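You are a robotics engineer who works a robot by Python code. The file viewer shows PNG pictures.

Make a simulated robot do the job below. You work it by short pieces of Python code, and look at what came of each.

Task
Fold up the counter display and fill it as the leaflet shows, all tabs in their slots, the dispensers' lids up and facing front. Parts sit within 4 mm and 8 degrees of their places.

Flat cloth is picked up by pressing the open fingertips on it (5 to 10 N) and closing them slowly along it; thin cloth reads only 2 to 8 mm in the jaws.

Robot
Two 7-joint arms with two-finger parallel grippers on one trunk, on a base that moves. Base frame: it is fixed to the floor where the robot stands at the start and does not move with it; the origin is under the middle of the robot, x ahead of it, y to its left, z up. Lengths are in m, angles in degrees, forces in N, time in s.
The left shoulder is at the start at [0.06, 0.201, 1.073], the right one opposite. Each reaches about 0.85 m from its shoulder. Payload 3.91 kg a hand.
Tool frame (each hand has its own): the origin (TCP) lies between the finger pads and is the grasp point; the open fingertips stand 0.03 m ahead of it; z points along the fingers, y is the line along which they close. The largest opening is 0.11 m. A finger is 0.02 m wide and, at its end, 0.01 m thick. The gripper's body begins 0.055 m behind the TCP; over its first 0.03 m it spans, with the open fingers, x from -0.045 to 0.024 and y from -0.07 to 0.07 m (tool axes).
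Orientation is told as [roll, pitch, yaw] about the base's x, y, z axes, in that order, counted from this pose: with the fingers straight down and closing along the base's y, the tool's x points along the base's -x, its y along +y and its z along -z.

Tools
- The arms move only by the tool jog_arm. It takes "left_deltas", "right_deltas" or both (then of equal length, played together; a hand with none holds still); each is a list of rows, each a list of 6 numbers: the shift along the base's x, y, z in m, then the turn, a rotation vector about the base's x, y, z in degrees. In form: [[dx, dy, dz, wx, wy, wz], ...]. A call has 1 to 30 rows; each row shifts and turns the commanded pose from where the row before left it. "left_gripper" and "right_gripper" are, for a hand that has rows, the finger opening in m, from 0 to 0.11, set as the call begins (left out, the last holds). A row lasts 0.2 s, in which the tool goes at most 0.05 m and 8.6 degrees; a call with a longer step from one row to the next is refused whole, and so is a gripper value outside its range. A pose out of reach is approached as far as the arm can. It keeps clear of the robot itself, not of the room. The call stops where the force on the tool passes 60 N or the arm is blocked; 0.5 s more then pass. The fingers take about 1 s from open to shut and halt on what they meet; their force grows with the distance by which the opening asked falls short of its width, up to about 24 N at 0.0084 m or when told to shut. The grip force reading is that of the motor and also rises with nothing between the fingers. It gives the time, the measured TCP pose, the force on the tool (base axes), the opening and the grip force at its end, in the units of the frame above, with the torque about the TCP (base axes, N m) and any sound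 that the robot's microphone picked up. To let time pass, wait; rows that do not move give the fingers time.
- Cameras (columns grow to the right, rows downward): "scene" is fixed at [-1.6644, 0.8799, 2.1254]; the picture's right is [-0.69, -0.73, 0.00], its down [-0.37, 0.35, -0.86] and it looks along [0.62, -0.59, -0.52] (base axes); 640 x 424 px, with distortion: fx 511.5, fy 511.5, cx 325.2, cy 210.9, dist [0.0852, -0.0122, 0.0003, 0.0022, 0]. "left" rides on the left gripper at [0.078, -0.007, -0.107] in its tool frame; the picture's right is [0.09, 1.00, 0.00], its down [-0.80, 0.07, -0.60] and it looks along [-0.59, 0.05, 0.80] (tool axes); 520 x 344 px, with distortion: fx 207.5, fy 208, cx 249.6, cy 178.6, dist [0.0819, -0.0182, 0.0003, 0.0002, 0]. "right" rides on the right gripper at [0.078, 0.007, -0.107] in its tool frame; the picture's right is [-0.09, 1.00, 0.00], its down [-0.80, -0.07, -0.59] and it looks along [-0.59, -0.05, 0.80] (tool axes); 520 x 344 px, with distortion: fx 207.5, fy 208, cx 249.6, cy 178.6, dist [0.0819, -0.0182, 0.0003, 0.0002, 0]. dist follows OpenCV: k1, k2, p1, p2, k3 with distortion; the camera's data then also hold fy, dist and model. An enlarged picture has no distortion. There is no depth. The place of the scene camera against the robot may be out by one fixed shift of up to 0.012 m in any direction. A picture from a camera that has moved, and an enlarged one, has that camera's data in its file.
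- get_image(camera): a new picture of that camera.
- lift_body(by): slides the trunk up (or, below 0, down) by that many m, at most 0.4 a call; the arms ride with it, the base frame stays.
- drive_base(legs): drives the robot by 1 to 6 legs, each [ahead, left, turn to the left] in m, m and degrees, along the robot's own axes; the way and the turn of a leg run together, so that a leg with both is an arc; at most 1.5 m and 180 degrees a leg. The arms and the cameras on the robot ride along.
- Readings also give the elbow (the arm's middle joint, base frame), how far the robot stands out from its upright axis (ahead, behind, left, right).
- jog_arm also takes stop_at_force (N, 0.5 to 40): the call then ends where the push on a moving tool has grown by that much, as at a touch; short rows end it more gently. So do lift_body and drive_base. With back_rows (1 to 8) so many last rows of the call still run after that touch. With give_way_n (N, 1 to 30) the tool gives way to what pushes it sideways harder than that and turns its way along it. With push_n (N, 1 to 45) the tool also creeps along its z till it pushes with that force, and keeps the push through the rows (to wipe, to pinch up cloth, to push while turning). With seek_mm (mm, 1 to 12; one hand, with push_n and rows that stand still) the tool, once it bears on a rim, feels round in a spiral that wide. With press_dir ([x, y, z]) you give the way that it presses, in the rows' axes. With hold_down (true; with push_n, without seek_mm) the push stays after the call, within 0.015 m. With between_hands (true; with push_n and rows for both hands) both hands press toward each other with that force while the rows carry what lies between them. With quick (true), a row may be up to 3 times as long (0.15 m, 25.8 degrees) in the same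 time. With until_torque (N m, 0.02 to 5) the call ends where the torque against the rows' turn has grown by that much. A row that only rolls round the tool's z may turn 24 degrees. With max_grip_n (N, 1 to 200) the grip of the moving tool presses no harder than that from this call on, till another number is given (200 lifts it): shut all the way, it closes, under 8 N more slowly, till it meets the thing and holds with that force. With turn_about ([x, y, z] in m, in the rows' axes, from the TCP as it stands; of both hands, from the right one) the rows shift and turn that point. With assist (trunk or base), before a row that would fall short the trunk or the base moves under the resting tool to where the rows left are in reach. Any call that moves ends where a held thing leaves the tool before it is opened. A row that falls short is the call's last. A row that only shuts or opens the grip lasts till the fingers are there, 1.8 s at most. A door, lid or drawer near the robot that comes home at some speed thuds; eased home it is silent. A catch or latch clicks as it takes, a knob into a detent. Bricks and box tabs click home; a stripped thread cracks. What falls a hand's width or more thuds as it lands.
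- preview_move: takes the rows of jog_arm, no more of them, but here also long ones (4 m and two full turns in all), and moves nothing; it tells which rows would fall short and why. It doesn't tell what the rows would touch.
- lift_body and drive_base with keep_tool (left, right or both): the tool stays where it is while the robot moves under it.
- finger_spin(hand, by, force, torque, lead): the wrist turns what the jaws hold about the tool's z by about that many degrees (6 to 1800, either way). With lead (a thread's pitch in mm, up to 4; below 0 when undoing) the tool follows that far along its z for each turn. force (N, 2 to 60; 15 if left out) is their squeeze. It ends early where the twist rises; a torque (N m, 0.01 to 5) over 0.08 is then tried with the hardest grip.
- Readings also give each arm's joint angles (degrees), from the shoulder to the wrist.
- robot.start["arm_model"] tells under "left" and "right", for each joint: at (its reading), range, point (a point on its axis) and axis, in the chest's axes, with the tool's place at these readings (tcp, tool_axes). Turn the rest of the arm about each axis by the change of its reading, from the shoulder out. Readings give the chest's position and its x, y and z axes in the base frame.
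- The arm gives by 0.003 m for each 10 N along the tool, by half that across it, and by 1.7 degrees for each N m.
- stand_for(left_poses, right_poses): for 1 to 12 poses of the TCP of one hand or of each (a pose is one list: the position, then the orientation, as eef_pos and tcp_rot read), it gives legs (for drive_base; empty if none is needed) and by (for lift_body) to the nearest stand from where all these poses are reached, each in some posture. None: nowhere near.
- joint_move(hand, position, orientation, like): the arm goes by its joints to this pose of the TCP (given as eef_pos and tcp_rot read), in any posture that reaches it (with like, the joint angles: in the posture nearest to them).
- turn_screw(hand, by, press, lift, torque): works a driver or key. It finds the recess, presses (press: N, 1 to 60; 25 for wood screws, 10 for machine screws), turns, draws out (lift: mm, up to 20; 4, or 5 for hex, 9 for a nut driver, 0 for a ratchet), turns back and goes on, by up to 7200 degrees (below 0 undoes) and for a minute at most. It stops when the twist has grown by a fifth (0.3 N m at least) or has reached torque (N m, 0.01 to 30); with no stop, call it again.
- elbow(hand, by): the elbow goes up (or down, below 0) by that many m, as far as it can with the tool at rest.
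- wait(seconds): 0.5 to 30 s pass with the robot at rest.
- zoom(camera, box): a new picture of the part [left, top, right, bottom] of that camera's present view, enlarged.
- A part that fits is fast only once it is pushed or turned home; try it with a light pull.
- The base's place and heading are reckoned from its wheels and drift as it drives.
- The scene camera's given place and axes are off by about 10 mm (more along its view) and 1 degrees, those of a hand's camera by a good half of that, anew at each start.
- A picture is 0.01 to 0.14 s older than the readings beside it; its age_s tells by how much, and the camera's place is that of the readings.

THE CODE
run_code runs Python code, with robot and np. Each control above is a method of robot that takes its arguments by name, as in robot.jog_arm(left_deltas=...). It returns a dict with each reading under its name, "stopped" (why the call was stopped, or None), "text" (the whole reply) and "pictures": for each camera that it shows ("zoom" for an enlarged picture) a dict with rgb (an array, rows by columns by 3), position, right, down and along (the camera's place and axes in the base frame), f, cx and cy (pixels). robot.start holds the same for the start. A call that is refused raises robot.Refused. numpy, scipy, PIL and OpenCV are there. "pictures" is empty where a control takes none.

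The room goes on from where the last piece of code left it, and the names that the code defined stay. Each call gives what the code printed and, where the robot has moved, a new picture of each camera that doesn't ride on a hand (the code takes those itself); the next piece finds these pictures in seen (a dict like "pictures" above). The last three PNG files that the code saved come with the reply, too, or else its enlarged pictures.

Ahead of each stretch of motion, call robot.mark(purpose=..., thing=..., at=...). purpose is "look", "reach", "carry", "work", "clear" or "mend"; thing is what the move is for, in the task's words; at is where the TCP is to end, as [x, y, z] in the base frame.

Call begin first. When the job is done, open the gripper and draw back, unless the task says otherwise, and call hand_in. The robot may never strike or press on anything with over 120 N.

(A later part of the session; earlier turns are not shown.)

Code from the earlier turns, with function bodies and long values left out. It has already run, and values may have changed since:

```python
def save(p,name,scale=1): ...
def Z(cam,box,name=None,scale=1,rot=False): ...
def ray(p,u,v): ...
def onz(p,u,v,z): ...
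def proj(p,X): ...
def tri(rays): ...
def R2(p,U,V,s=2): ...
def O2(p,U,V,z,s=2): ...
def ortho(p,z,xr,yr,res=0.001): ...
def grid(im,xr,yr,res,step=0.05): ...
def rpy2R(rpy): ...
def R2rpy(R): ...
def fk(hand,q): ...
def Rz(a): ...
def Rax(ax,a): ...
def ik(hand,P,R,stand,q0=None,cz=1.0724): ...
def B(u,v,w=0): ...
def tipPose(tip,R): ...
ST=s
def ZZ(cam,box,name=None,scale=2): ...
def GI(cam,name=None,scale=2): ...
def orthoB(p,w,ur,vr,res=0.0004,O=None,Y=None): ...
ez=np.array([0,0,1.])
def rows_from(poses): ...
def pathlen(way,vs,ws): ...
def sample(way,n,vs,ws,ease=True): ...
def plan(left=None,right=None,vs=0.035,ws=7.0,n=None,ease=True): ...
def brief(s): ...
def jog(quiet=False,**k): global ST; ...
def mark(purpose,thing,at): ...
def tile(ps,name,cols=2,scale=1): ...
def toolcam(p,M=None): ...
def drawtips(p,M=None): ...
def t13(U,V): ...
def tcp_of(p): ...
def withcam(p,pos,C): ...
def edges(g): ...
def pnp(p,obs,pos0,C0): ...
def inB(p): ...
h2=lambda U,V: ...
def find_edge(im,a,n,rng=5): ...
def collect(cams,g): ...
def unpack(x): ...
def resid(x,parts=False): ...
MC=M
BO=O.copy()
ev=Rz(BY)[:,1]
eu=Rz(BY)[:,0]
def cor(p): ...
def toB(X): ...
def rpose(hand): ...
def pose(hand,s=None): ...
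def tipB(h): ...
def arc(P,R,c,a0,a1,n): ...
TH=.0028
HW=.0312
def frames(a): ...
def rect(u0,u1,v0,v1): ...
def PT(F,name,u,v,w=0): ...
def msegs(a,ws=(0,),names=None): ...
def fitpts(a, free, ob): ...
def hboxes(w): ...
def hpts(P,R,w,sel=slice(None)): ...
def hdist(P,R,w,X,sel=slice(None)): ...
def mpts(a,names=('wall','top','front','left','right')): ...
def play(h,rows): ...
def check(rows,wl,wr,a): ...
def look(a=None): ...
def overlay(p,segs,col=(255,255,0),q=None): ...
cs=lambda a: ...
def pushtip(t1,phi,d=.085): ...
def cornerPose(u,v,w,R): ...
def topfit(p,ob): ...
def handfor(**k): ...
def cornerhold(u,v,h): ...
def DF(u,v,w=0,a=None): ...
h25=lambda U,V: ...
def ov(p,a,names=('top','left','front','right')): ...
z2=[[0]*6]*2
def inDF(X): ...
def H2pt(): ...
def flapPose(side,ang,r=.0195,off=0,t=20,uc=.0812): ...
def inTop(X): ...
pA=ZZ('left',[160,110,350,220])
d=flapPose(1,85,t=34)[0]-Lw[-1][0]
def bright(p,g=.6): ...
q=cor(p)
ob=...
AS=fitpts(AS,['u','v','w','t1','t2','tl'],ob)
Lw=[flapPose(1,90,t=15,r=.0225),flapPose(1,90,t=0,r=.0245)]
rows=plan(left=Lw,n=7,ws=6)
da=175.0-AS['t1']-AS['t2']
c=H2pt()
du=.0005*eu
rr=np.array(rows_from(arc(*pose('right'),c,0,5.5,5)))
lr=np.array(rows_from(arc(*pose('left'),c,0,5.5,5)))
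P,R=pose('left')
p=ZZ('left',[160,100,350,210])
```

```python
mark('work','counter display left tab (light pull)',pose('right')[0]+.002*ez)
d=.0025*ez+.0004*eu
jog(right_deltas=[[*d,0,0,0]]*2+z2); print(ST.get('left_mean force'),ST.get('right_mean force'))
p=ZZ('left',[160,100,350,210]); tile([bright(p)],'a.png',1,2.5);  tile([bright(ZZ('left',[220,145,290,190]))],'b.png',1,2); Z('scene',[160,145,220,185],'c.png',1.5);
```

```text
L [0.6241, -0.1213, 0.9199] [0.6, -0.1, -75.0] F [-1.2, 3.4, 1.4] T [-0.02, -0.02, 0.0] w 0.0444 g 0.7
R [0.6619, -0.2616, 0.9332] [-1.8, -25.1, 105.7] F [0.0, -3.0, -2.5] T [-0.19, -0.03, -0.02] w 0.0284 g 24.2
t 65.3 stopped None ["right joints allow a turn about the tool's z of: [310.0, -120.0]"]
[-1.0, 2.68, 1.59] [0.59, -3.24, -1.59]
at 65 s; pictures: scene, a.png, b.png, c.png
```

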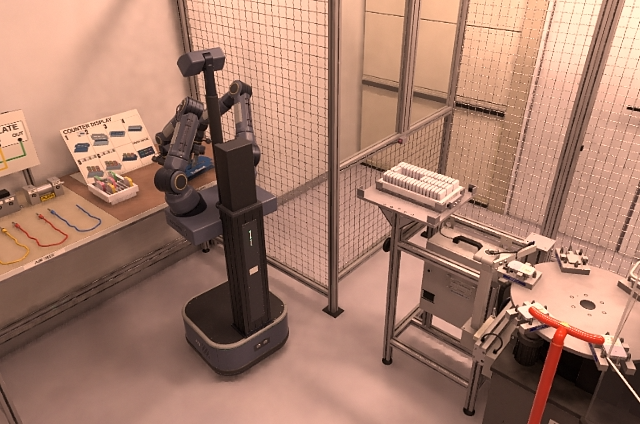

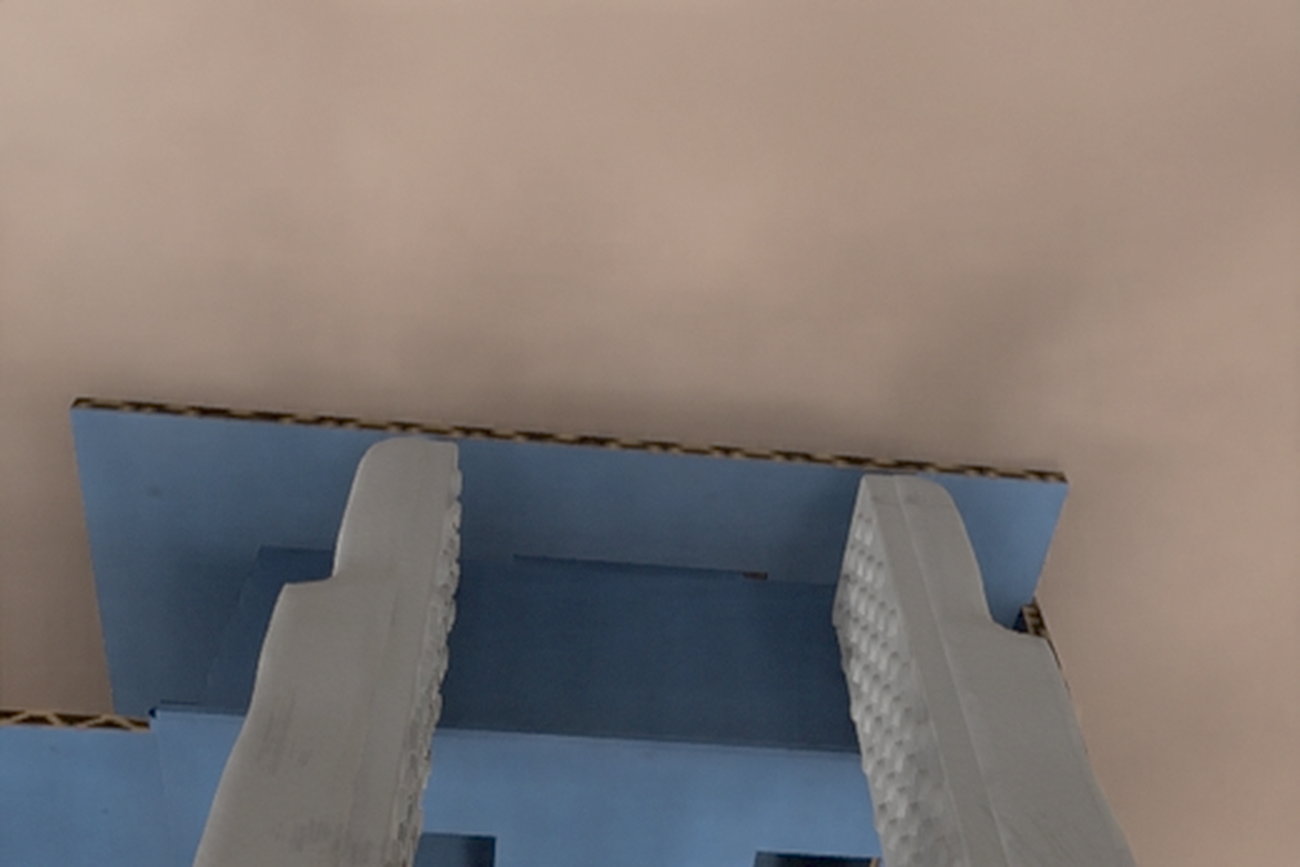

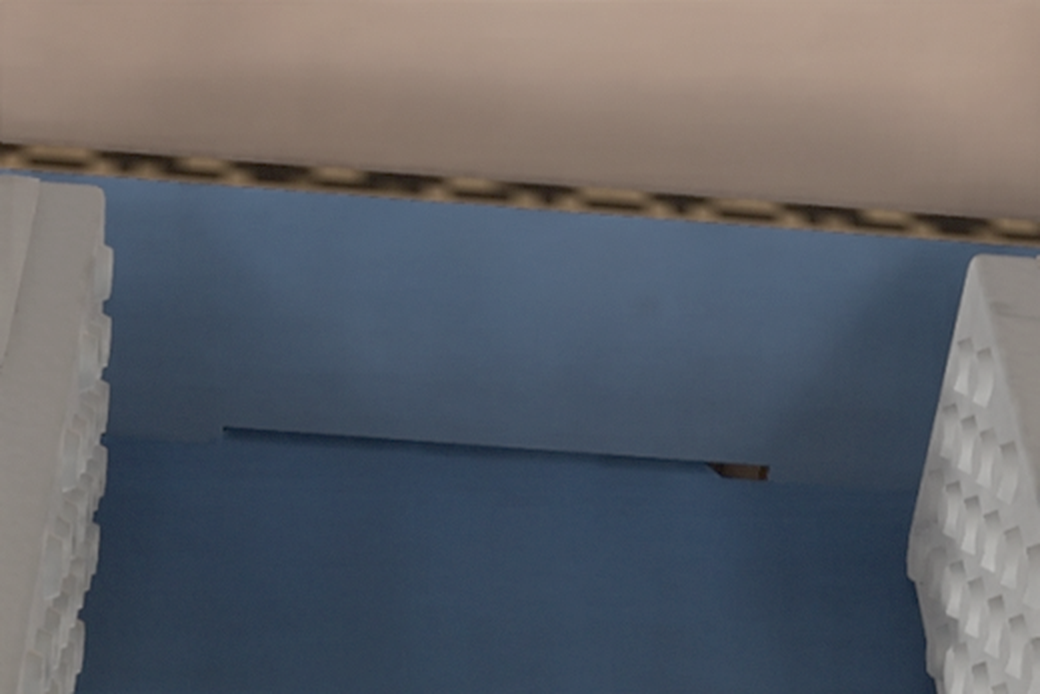

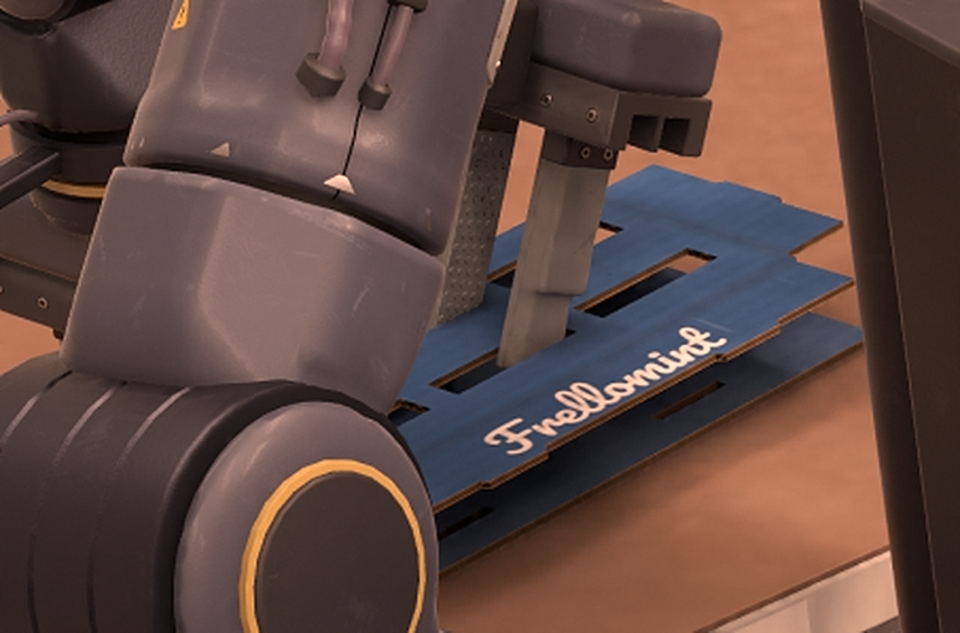

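```python
AS.update(t1=93,t2=87,v=-.002,w=.0008)
Pr,Rr_=pose('right'); Rf=flapPose(-1,0,off=.008,r=.022)
mark('clear','counter display top',Pr-.028*Rr_[:,2])
jog(right_deltas=[[0]*6],right_gripper=0.034,quiet=True)
d=-.014*Rr_[:,2]+.002*ev
jog(right_deltas=[[*d,0,0,0]]*2,quiet=True)
mark('reach','counter display right flap',Rf[0])
rows=plan(right=[Rf],vs=.03); check(rows,.045,.045,AS)
jog(**rows,right_gripper=0.045)
print(pose('right')[0]-Rf[0],ST['right_elbow'])
p=ZZ('right',[130,90,390,240]); tile([bright(p,.8)],'a.png',1,2.5); tile([ov(p,AS)],'b.png',1,2.5)
tile([bright(ZZ('left',[160,100,350,210]))],'c.png',1,2)
```

```text
hands [102, 123, 148, 173, 194, 205]
L-card [1, 1, 1, 1, 1, 1]
R-card [13, 11, 9, 6, 4, 5]
L z [8, 8, 8, 8, 8, 8]
R z [44, 41, 39, 36, 34, 33]
L [0.6239, -0.1219, 0.919] [0.5, -0.1, -75.0] F [1.4, 0.4, 0.3] T [0.03, 0.02, 0.02] w 0.0446 g 0.1
R [0.6969, -0.389, 0.9473] [-0.3, -20.0, 105.2] F [0.5, -0.8, -0.2] T [0.0, -0.01, 0.0] w 0.0453 g 0.1
t 68.9 stopped None ["right joints allow a turn about the tool's z of: [320.0, -100.0]"]
[ 0.0004 -0.0022  0.0012] [0.4602, -0.5274, 1.3089]
at 69 s; pictures: scene, a.png, b.png, c.png
```

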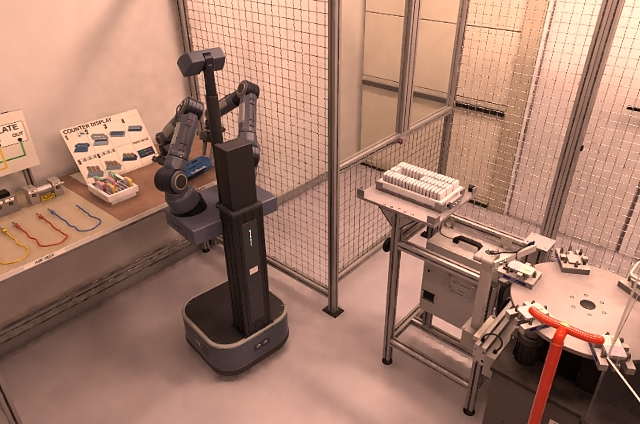

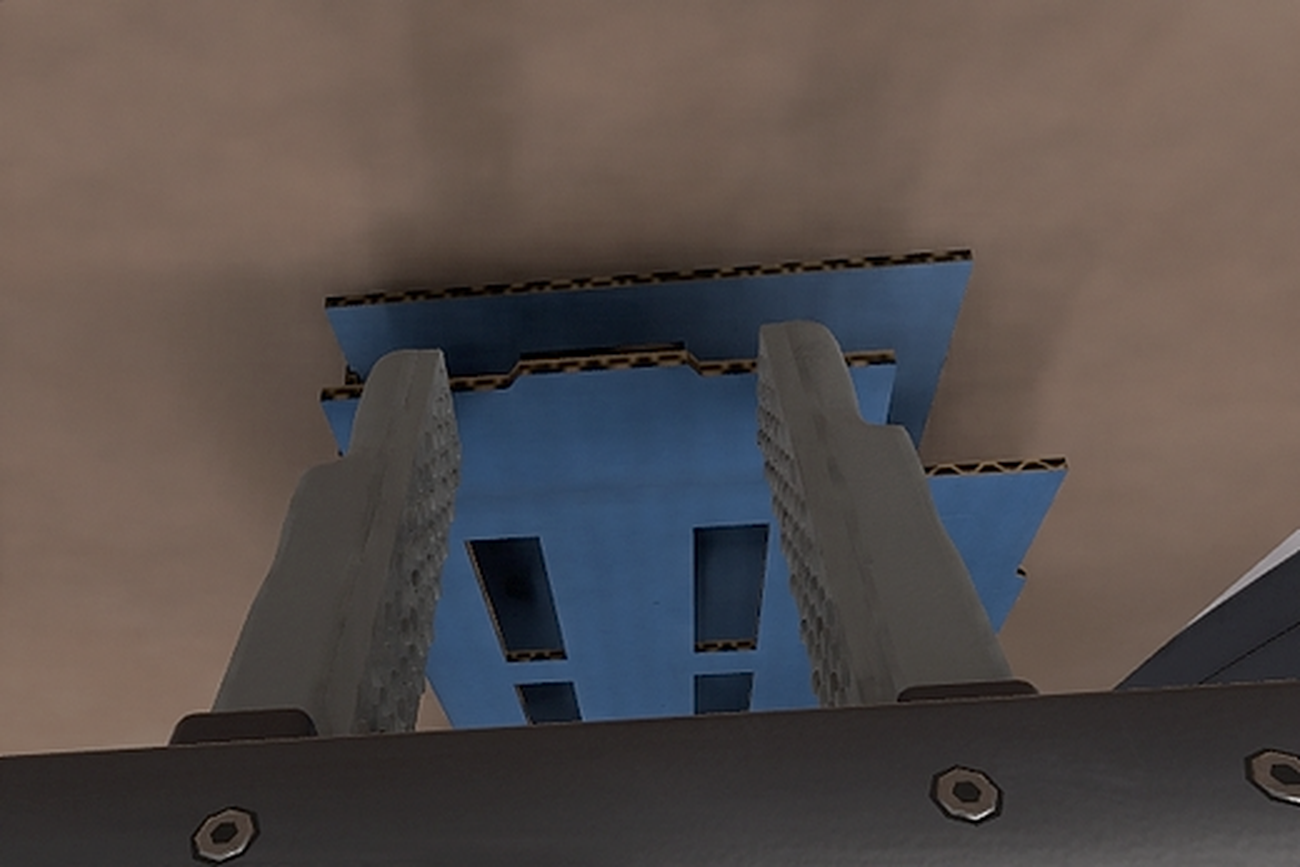

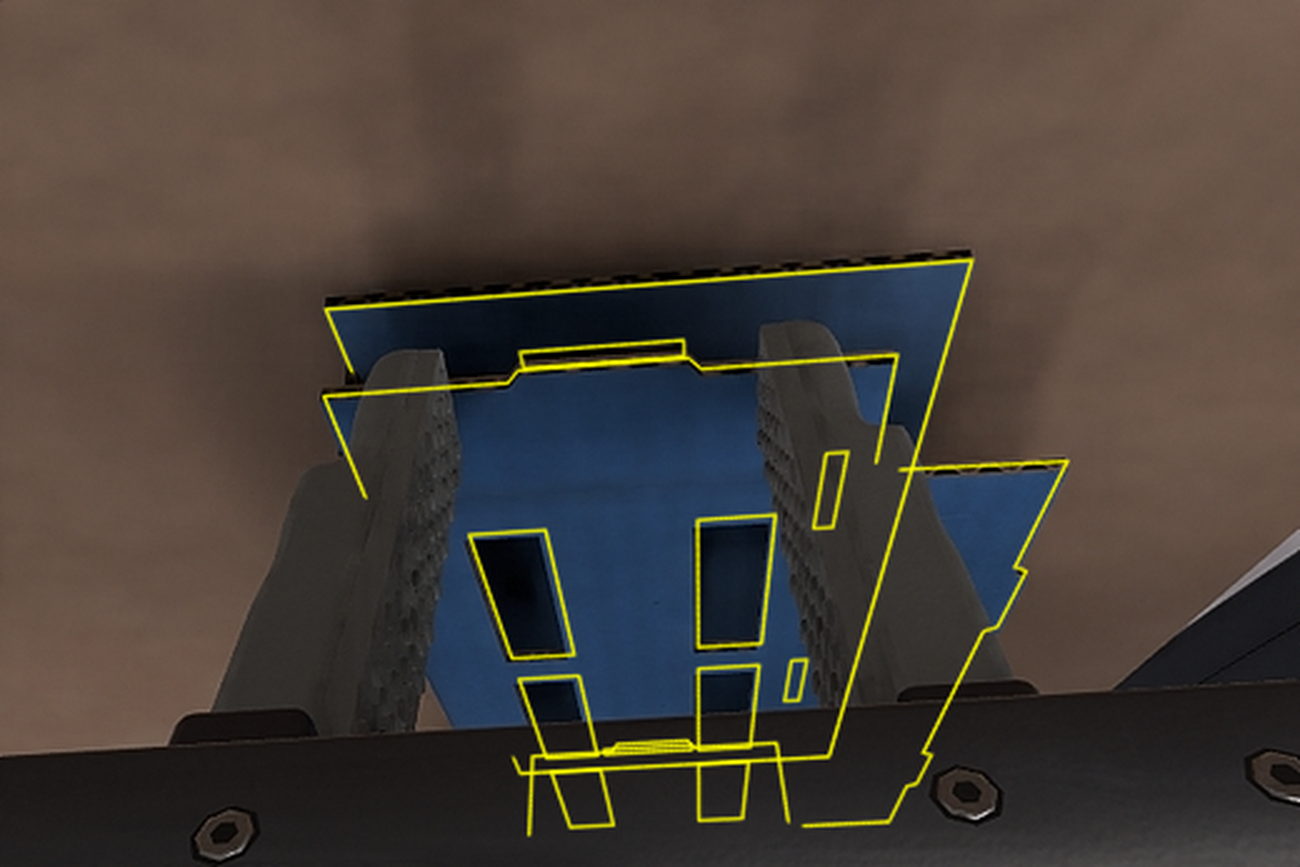

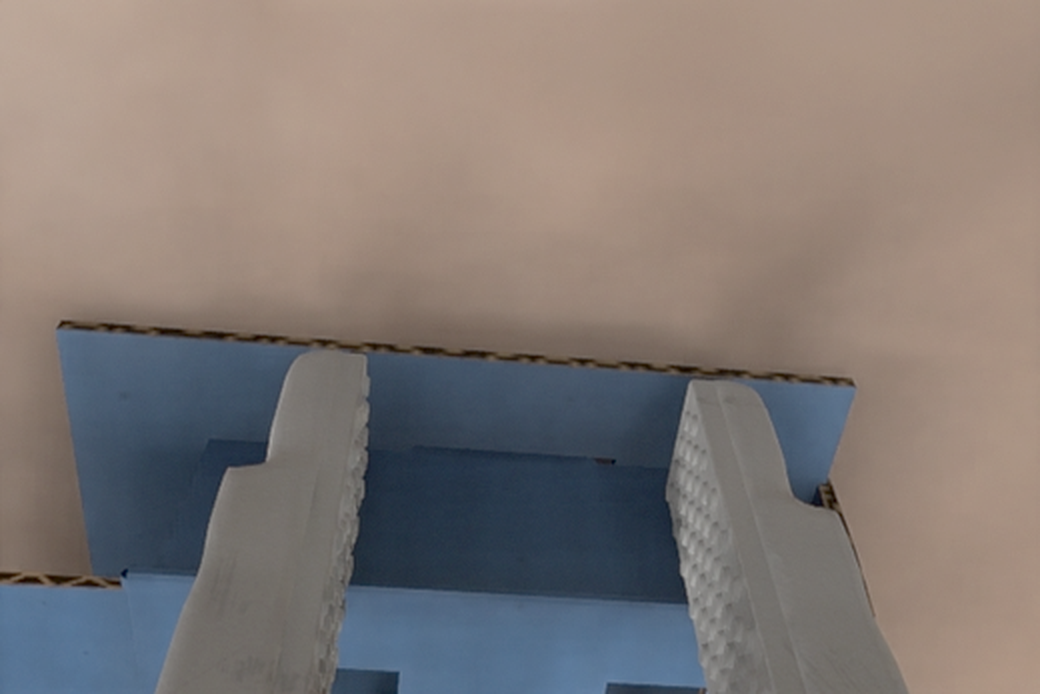

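```python
AS.update(t1=91.5,t2=88.3,w=.0015)
Rw=[flapPose(-1,0,off=.003,r=.022,t=14),flapPose(-1,20,r=.022,t=12),flapPose(-1,40,r=.022,t=10),flapPose(-1,55,r=.022,t=10),flapPose(-1,68,r=.022,t=10)]
mark('work','counter display right flap (fold down, tab into its slot)',flapPose(-1,90,r=.022,t=10)[0])
rows=plan(right=Rw,n=9)
evd=Rz(AS['yaw'])@ev; eud=Rz(AS['yaw'])@eu
rows['right_deltas']+=[[*(.002*evd),0,0,0]]*3+z2
jog(**rows); print(ST.get('left_mean force'),ST.get('right_mean force'))
P,R=pose('right'); print(inTop(P+R@[-.01,0,.03]))
def two():
    a=ZZ('right',[160,100,350,210]); b=ZZ('left',[160,100,350,210])
    tile([bright(a),bright(ZZ('right',[215,135,285,180])),bright(b),bright(ZZ('left',[220,145,290,190]))],'a.png',2,1.4); return a,b
pa_,pb_=two(); Z('scene',[160,145,220,185],'c.png',1.5);
```

```text
L [0.6237, -0.119, 0.9192] [0.7, -0.1, -74.7] F [-1.8, 7.5, 0.3] T [0.12, 0.03, -0.04] w 0.0446 g 0.1
R [0.692, -0.3666, 0.923] [0.2, -9.4, 105.2] F [2.7, -9.4, 4.2] T [-0.19, -0.06, 0.0] w 0.0453 g 0.0
t 71.7 stopped None ["right joints allow a turn about the tool's z of: [310.0, -110.0]"]
[-1.91, 8.14, -0.19] [2.54, -9.59, 4.51]
[ 0.0816 -0.1173  0.0176]
at 72 s; pictures: scene, a.png, c.png
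```

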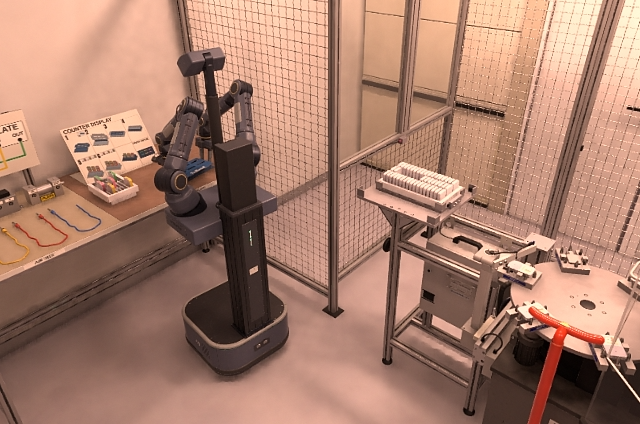

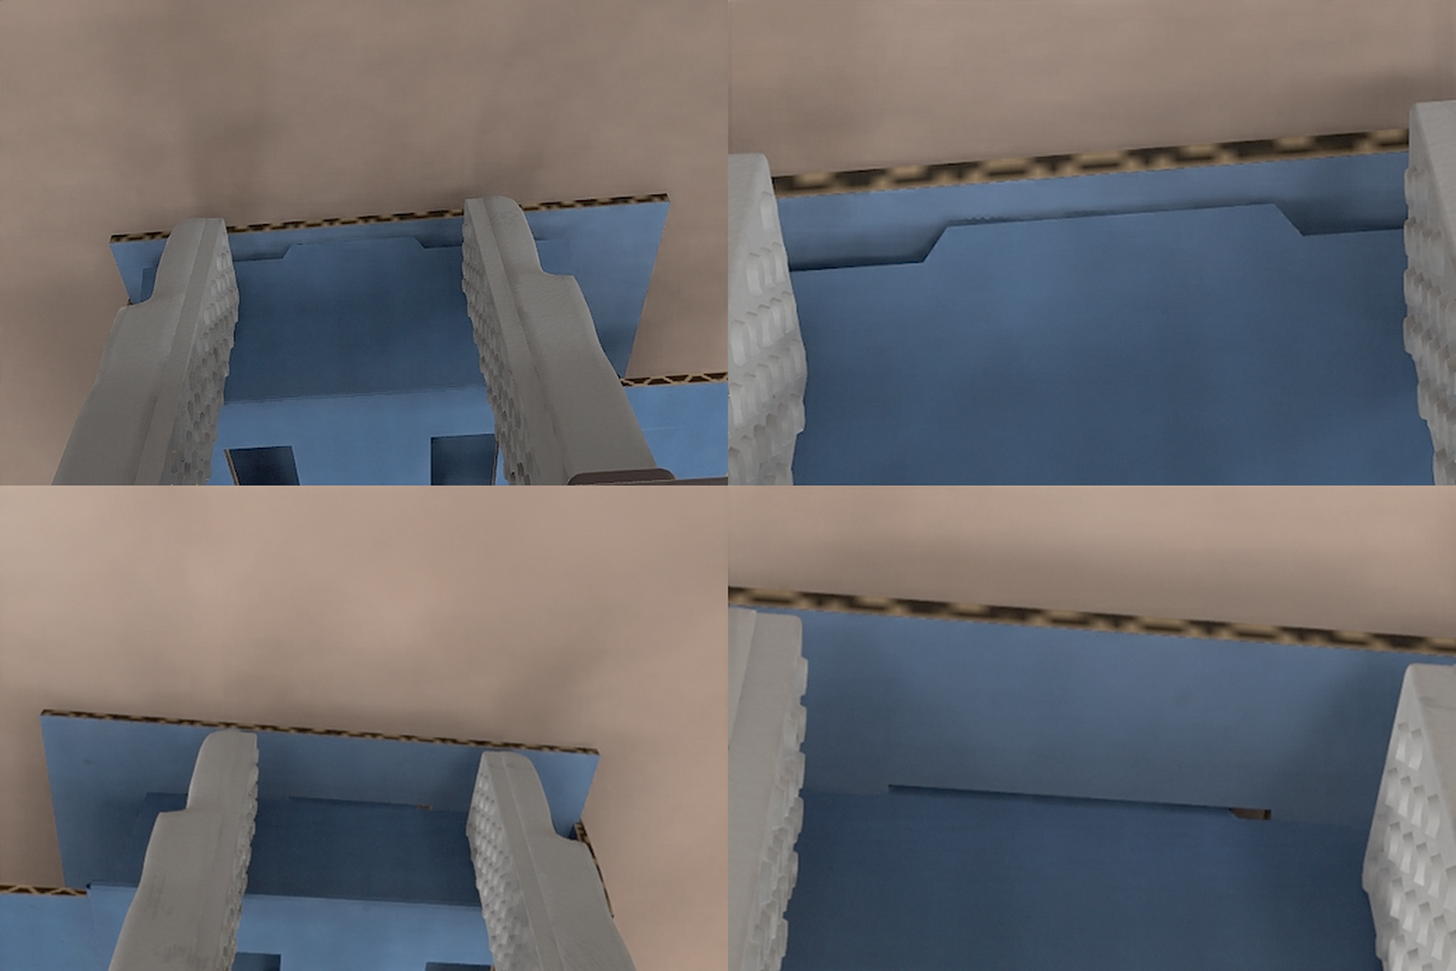

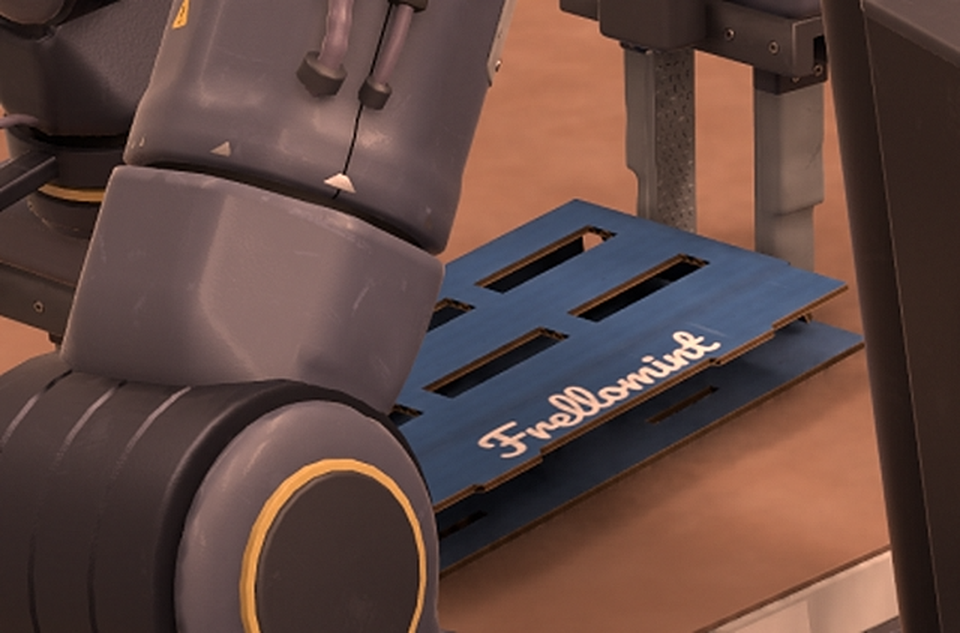

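```python
d=.00125*evd+.0004*ez
jog(right_deltas=[[*d,0,0,0]]*4+z2); print(ST.get('left_mean force'),ST.get('right_mean force'))
def gap():
    P,R=pose('right'); a=inTop(P+R@[-.01,0,.03]); P,R=pose('left'); b=inTop(P+R@[-.01,0,.03]); print(a,b,'gap',b[1]-a[1])
gap()
pa_,pb_=two(); Z('scene',[160,145,220,185],'c.png',1.5);
```

```text
L [0.6248, -0.1186, 0.9191] [0.6, 0.1, -74.8] F [-4.3, 12.1, 0.9] T [0.17, 0.06, -0.1] w 0.0446 g 0.0
R [0.6911, -0.3634, 0.9249] [0.0, -8.9, 105.2] F [4.2, -14.0, 5.7] T [-0.34, -0.06, 0.05] w 0.0453 g 0.0
t 73.0 stopped None ["right joints allow a turn about the tool's z of: [310.0, -110.0]"]
[-3.28, 11.62, 0.45] [4.13, -14.25, 6.07]
[ 0.0808 -0.114   0.014 ] [0.0792 0.116  0.0231] gap 0.22995401250770342
at 73 s; pictures: scene, a.png, c.png
```

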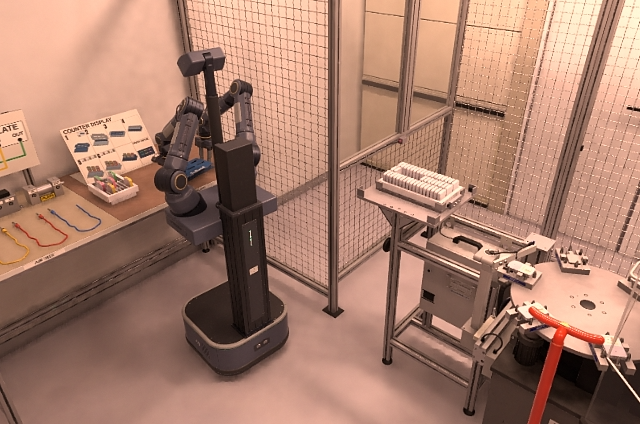

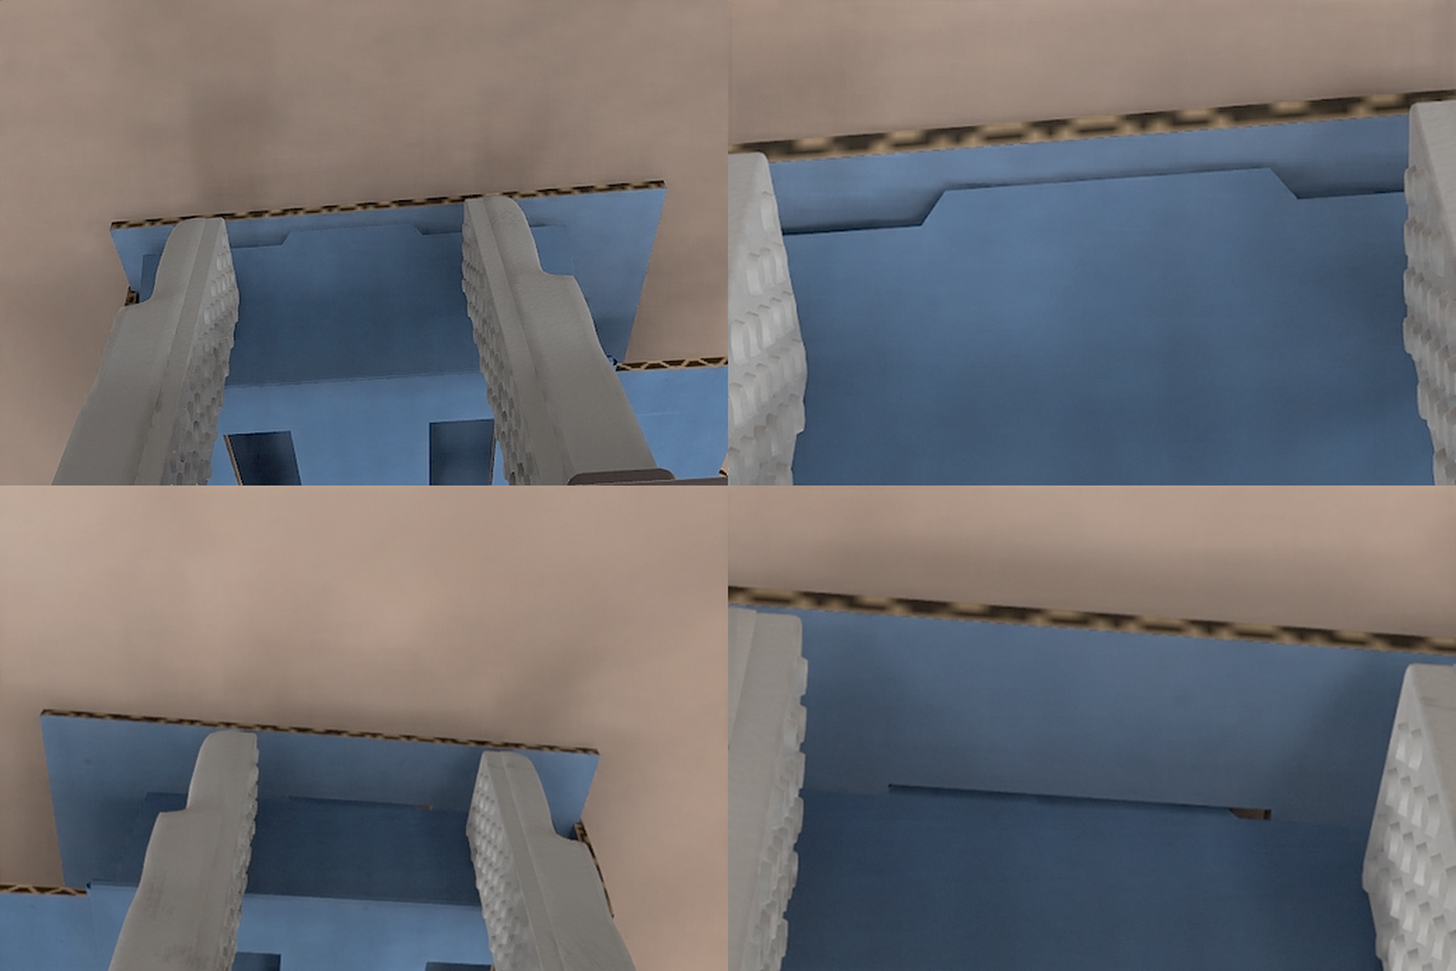

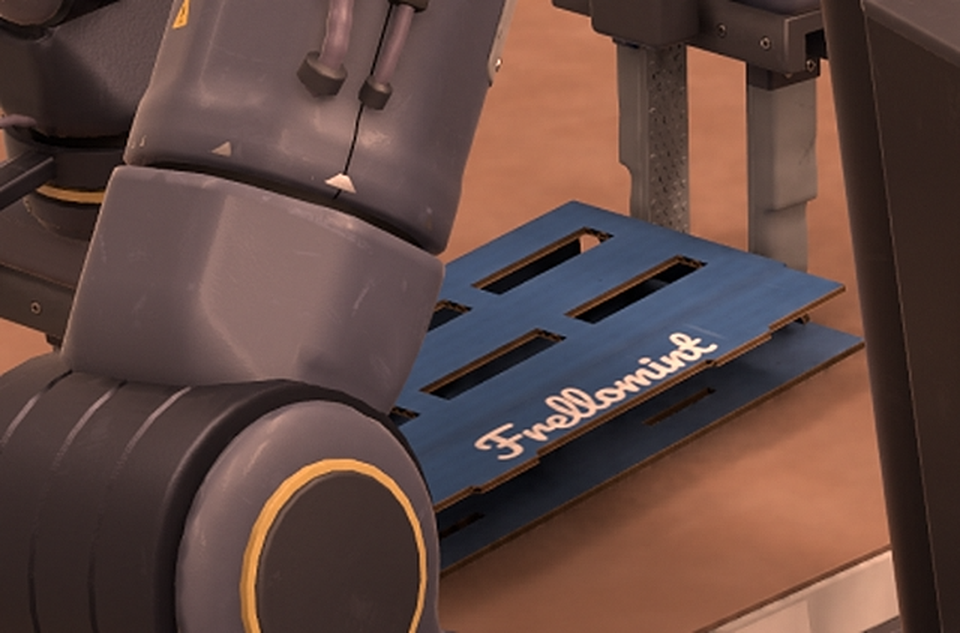

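```python
P,R=pose('right'); cpt=P+R@[-.01,0,.03]; R2_=Rax(eud,-5)@R
c2=cpt-.0115*ez-.0048*evd
rows=plan(right=[(c2-R2_@[-.01,0,.03],R2_)],n=5)
rows['right_deltas']+=z2
jog(**rows); print(ST.get('left_mean force'),ST.get('right_mean force'))
gap()
pa_,pb_=two(); Z('scene',[160,145,220,185],'c.png',1.5);
```

```text
L [0.6232, -0.118, 0.9187] [0.3, 0.2, -74.8] F [-2.9, 12.0, 1.3] T [0.11, 0.17, -0.02] w 0.0446 g 0.0
R [0.6914, -0.3641, 0.9139] [0.3, -3.9, 105.1] F [3.2, -13.2, 3.7] T [-0.32, -0.02, -0.02] w 0.0453 g 0.2
t 74.5 stopped None ["right joints allow a turn about the tool's z of: [310.0, -110.0]"]
[-3.5, 12.54, 0.89] [3.61, -13.33, 3.77]
[ 0.0805 -0.1175  0.027 ] [0.0794 0.116  0.0231] gap 0.2335453402665204
at 75 s; pictures: scene, a.png, c.png
```

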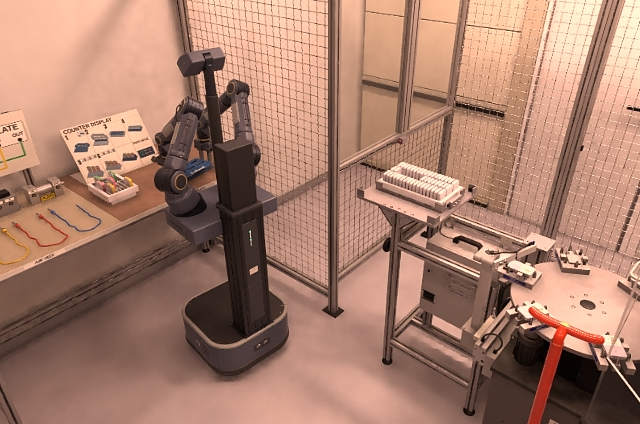

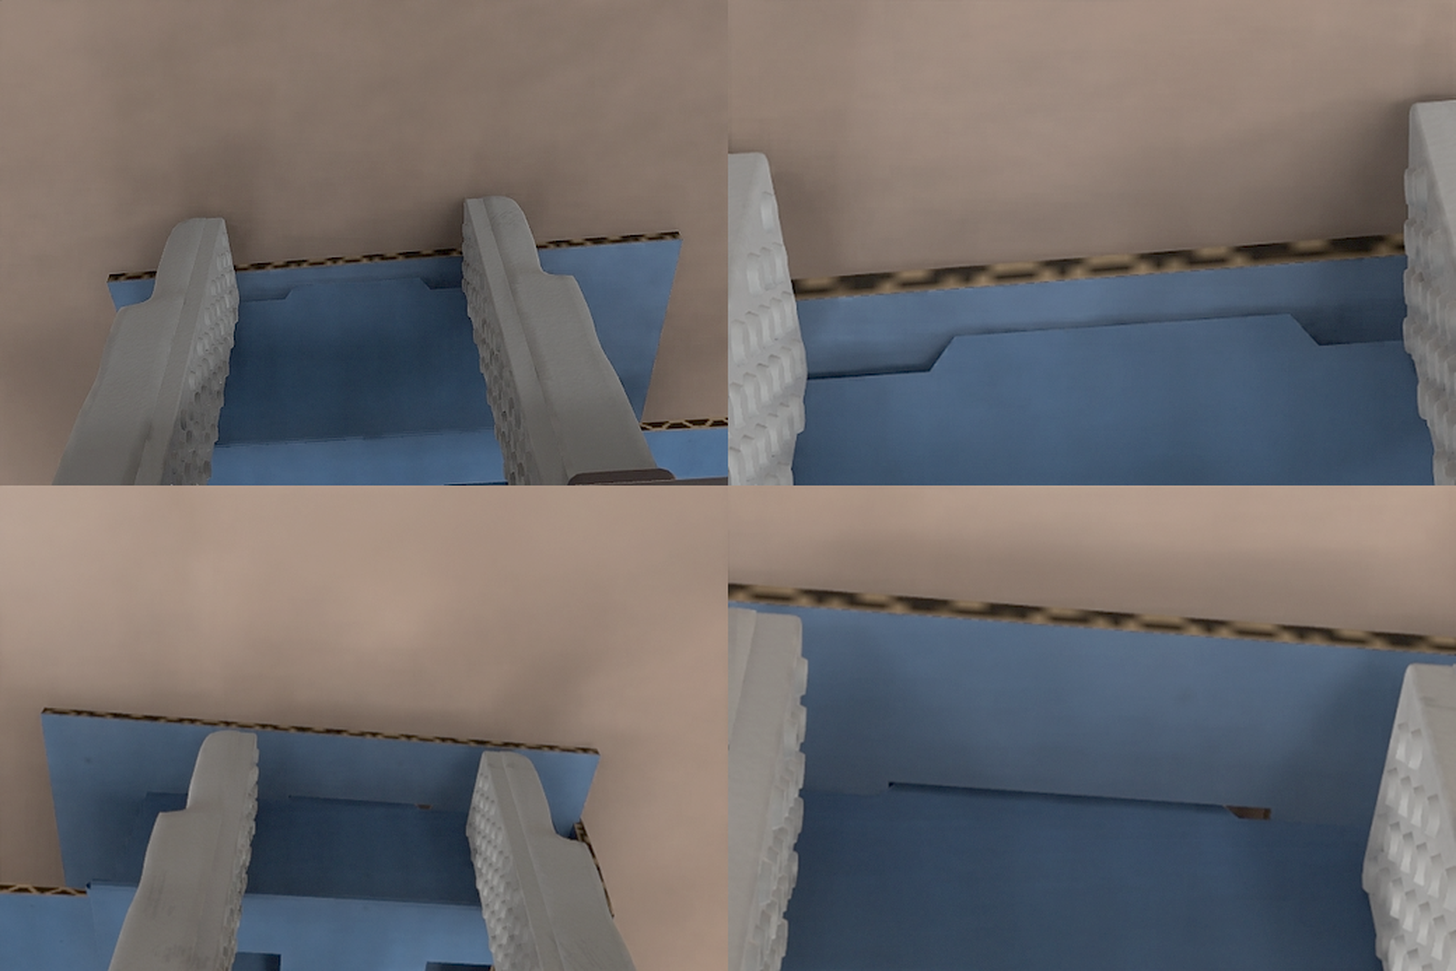

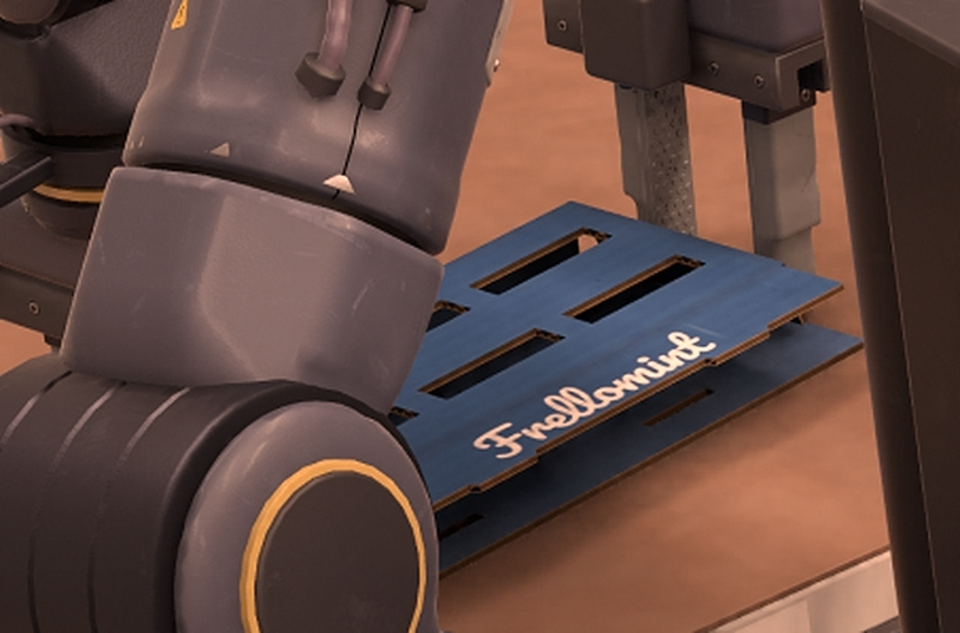

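```python
d=.0015*evd
jog(right_deltas=[[*d,0,0,0]]*4+z2); print(ST.get('left_mean force'),ST.get('right_mean force'))
gap()
pa_,pb_=two(); Z('scene',[160,145,220,185],'c.png',1.5);
```

```text
L [0.6227, -0.1173, 0.9197] [0.2, 0.4, -74.7] F [-6.3, 17.9, 4.2] T [0.16, 0.26, -0.04] w 0.0446 g 0.1
R [0.6897, -0.3619, 0.9146] [0.4, -3.5, 105.2] F [6.0, -20.1, 4.5] T [-0.56, -0.05, 0.01] w 0.0453 g 0.1
t 75.8 stopped None ["right joints allow a turn about the tool's z of: [310.0, -110.0]"]
[-5.54, 17.03, 3.68] [6.44, -19.62, 4.29]
[ 0.0801 -0.1152  0.0272] [0.0808 0.117  0.0223] gap 0.23222702807948625
at 76 s; pictures: scene, a.png, c.png
```

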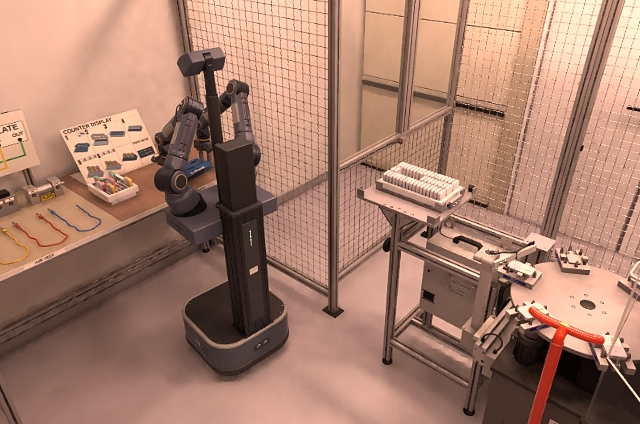

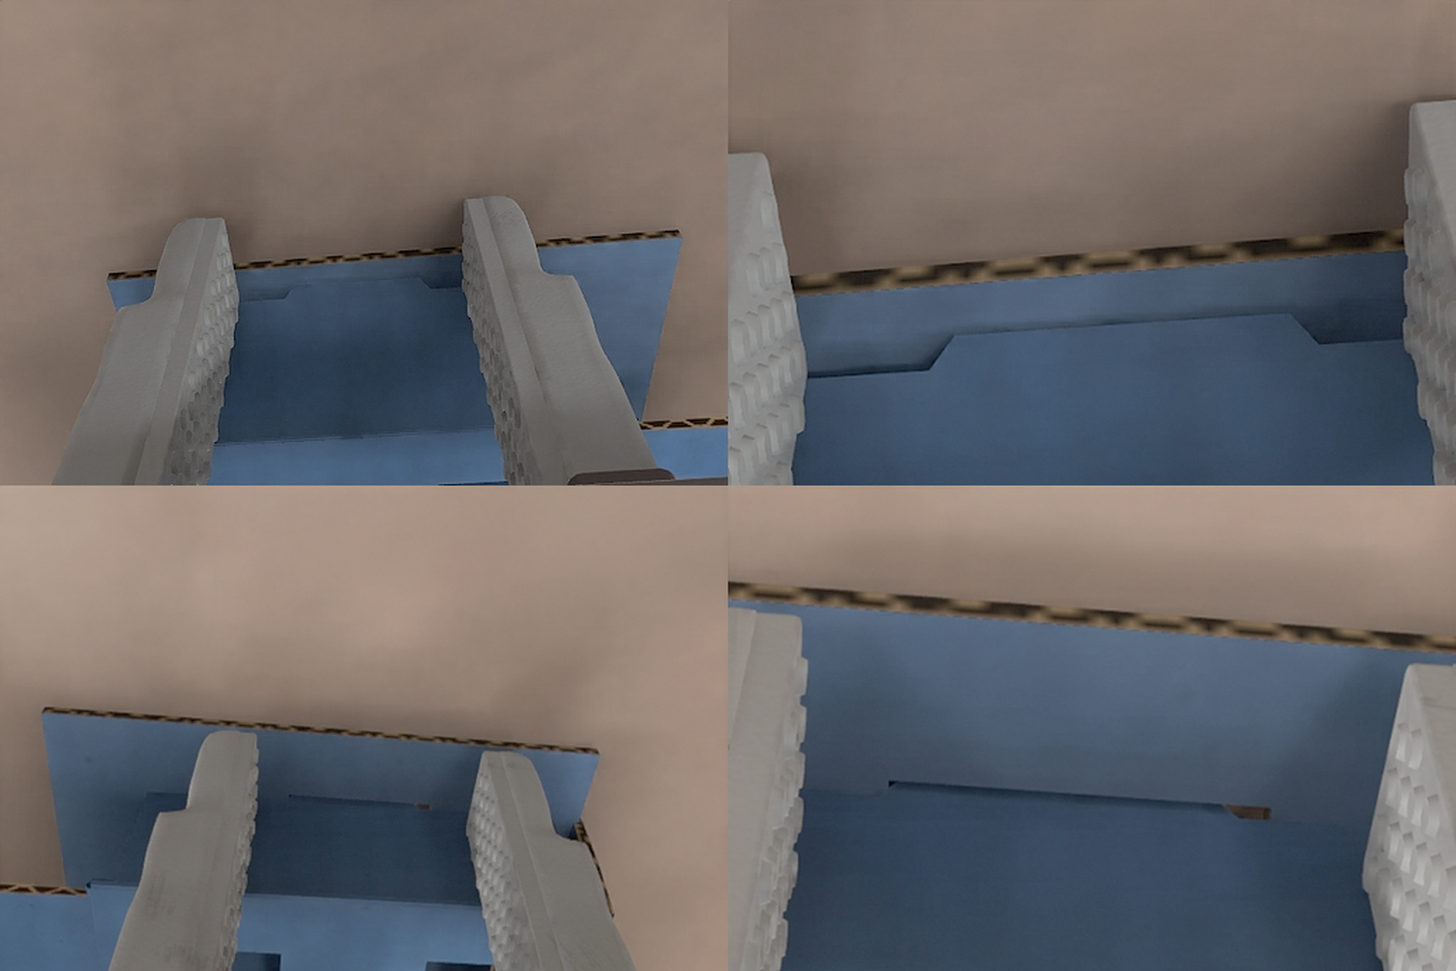

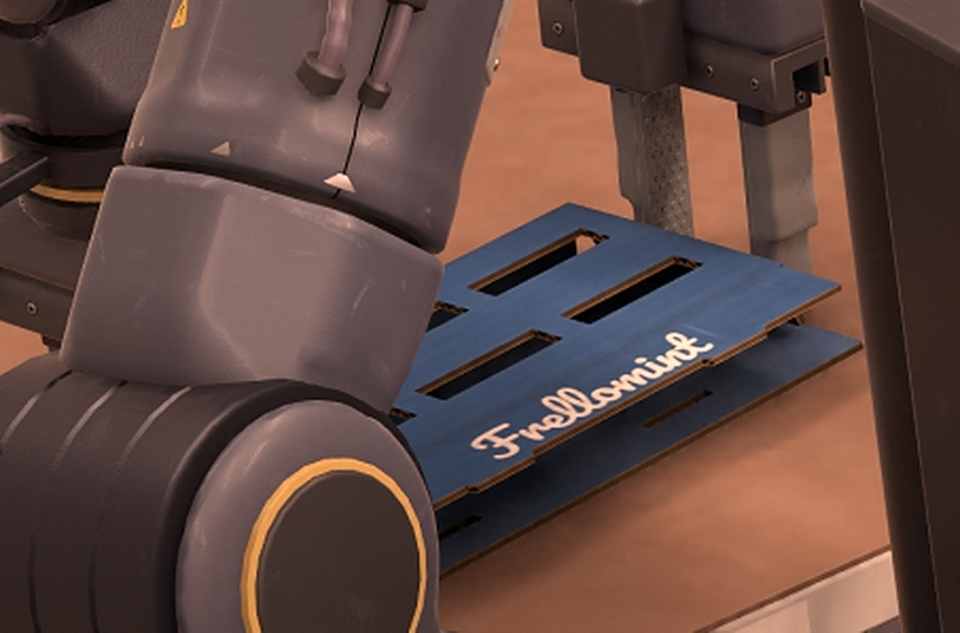

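```python
d=(.0016+.0003)*evd+.0003*ez; w_=-.55*eud
d=d+np.cross(np.radians(w_),-(.03*pose('right')[1][:,2]))*0
jog(right_deltas=[[*d,*w_]]*5+z2,left_deltas=[[0,0,.00035,0,0,0]]*5+z2); print(ST.get('left_mean force'),ST.get('right_mean force'))
gap()
pa_,pb_=two(); Z('scene',[160,145,220,185],'c.png',1.5);
```

```text
L [0.6215, -0.1138, 0.9205] [-0.2, 0.6, -74.6] F [-7.7, 24.8, 5.0] T [0.17, 0.38, -0.05] w 0.0446 g 0.0
R [0.6881, -0.3561, 0.9165] [0.4, -0.2, 105.4] F [8.9, -27.5, 4.1] T [-0.78, 0.06, 0.1] w 0.0453 g 0.1
t 77.3 stopped None ["left joints allow a turn about the tool's z of: [280.0, -90.0]", "right joints allow a turn about the tool's z of: [290.0, -110.0]"]
[-7.26, 24.32, 5.32] [8.94, -27.19, 4.42]
[ 0.0811 -0.1112  0.0254] [0.0806 0.1205 0.0216] gap 0.23176736804912212
at 77 s; pictures: scene, a.png, c.png
```

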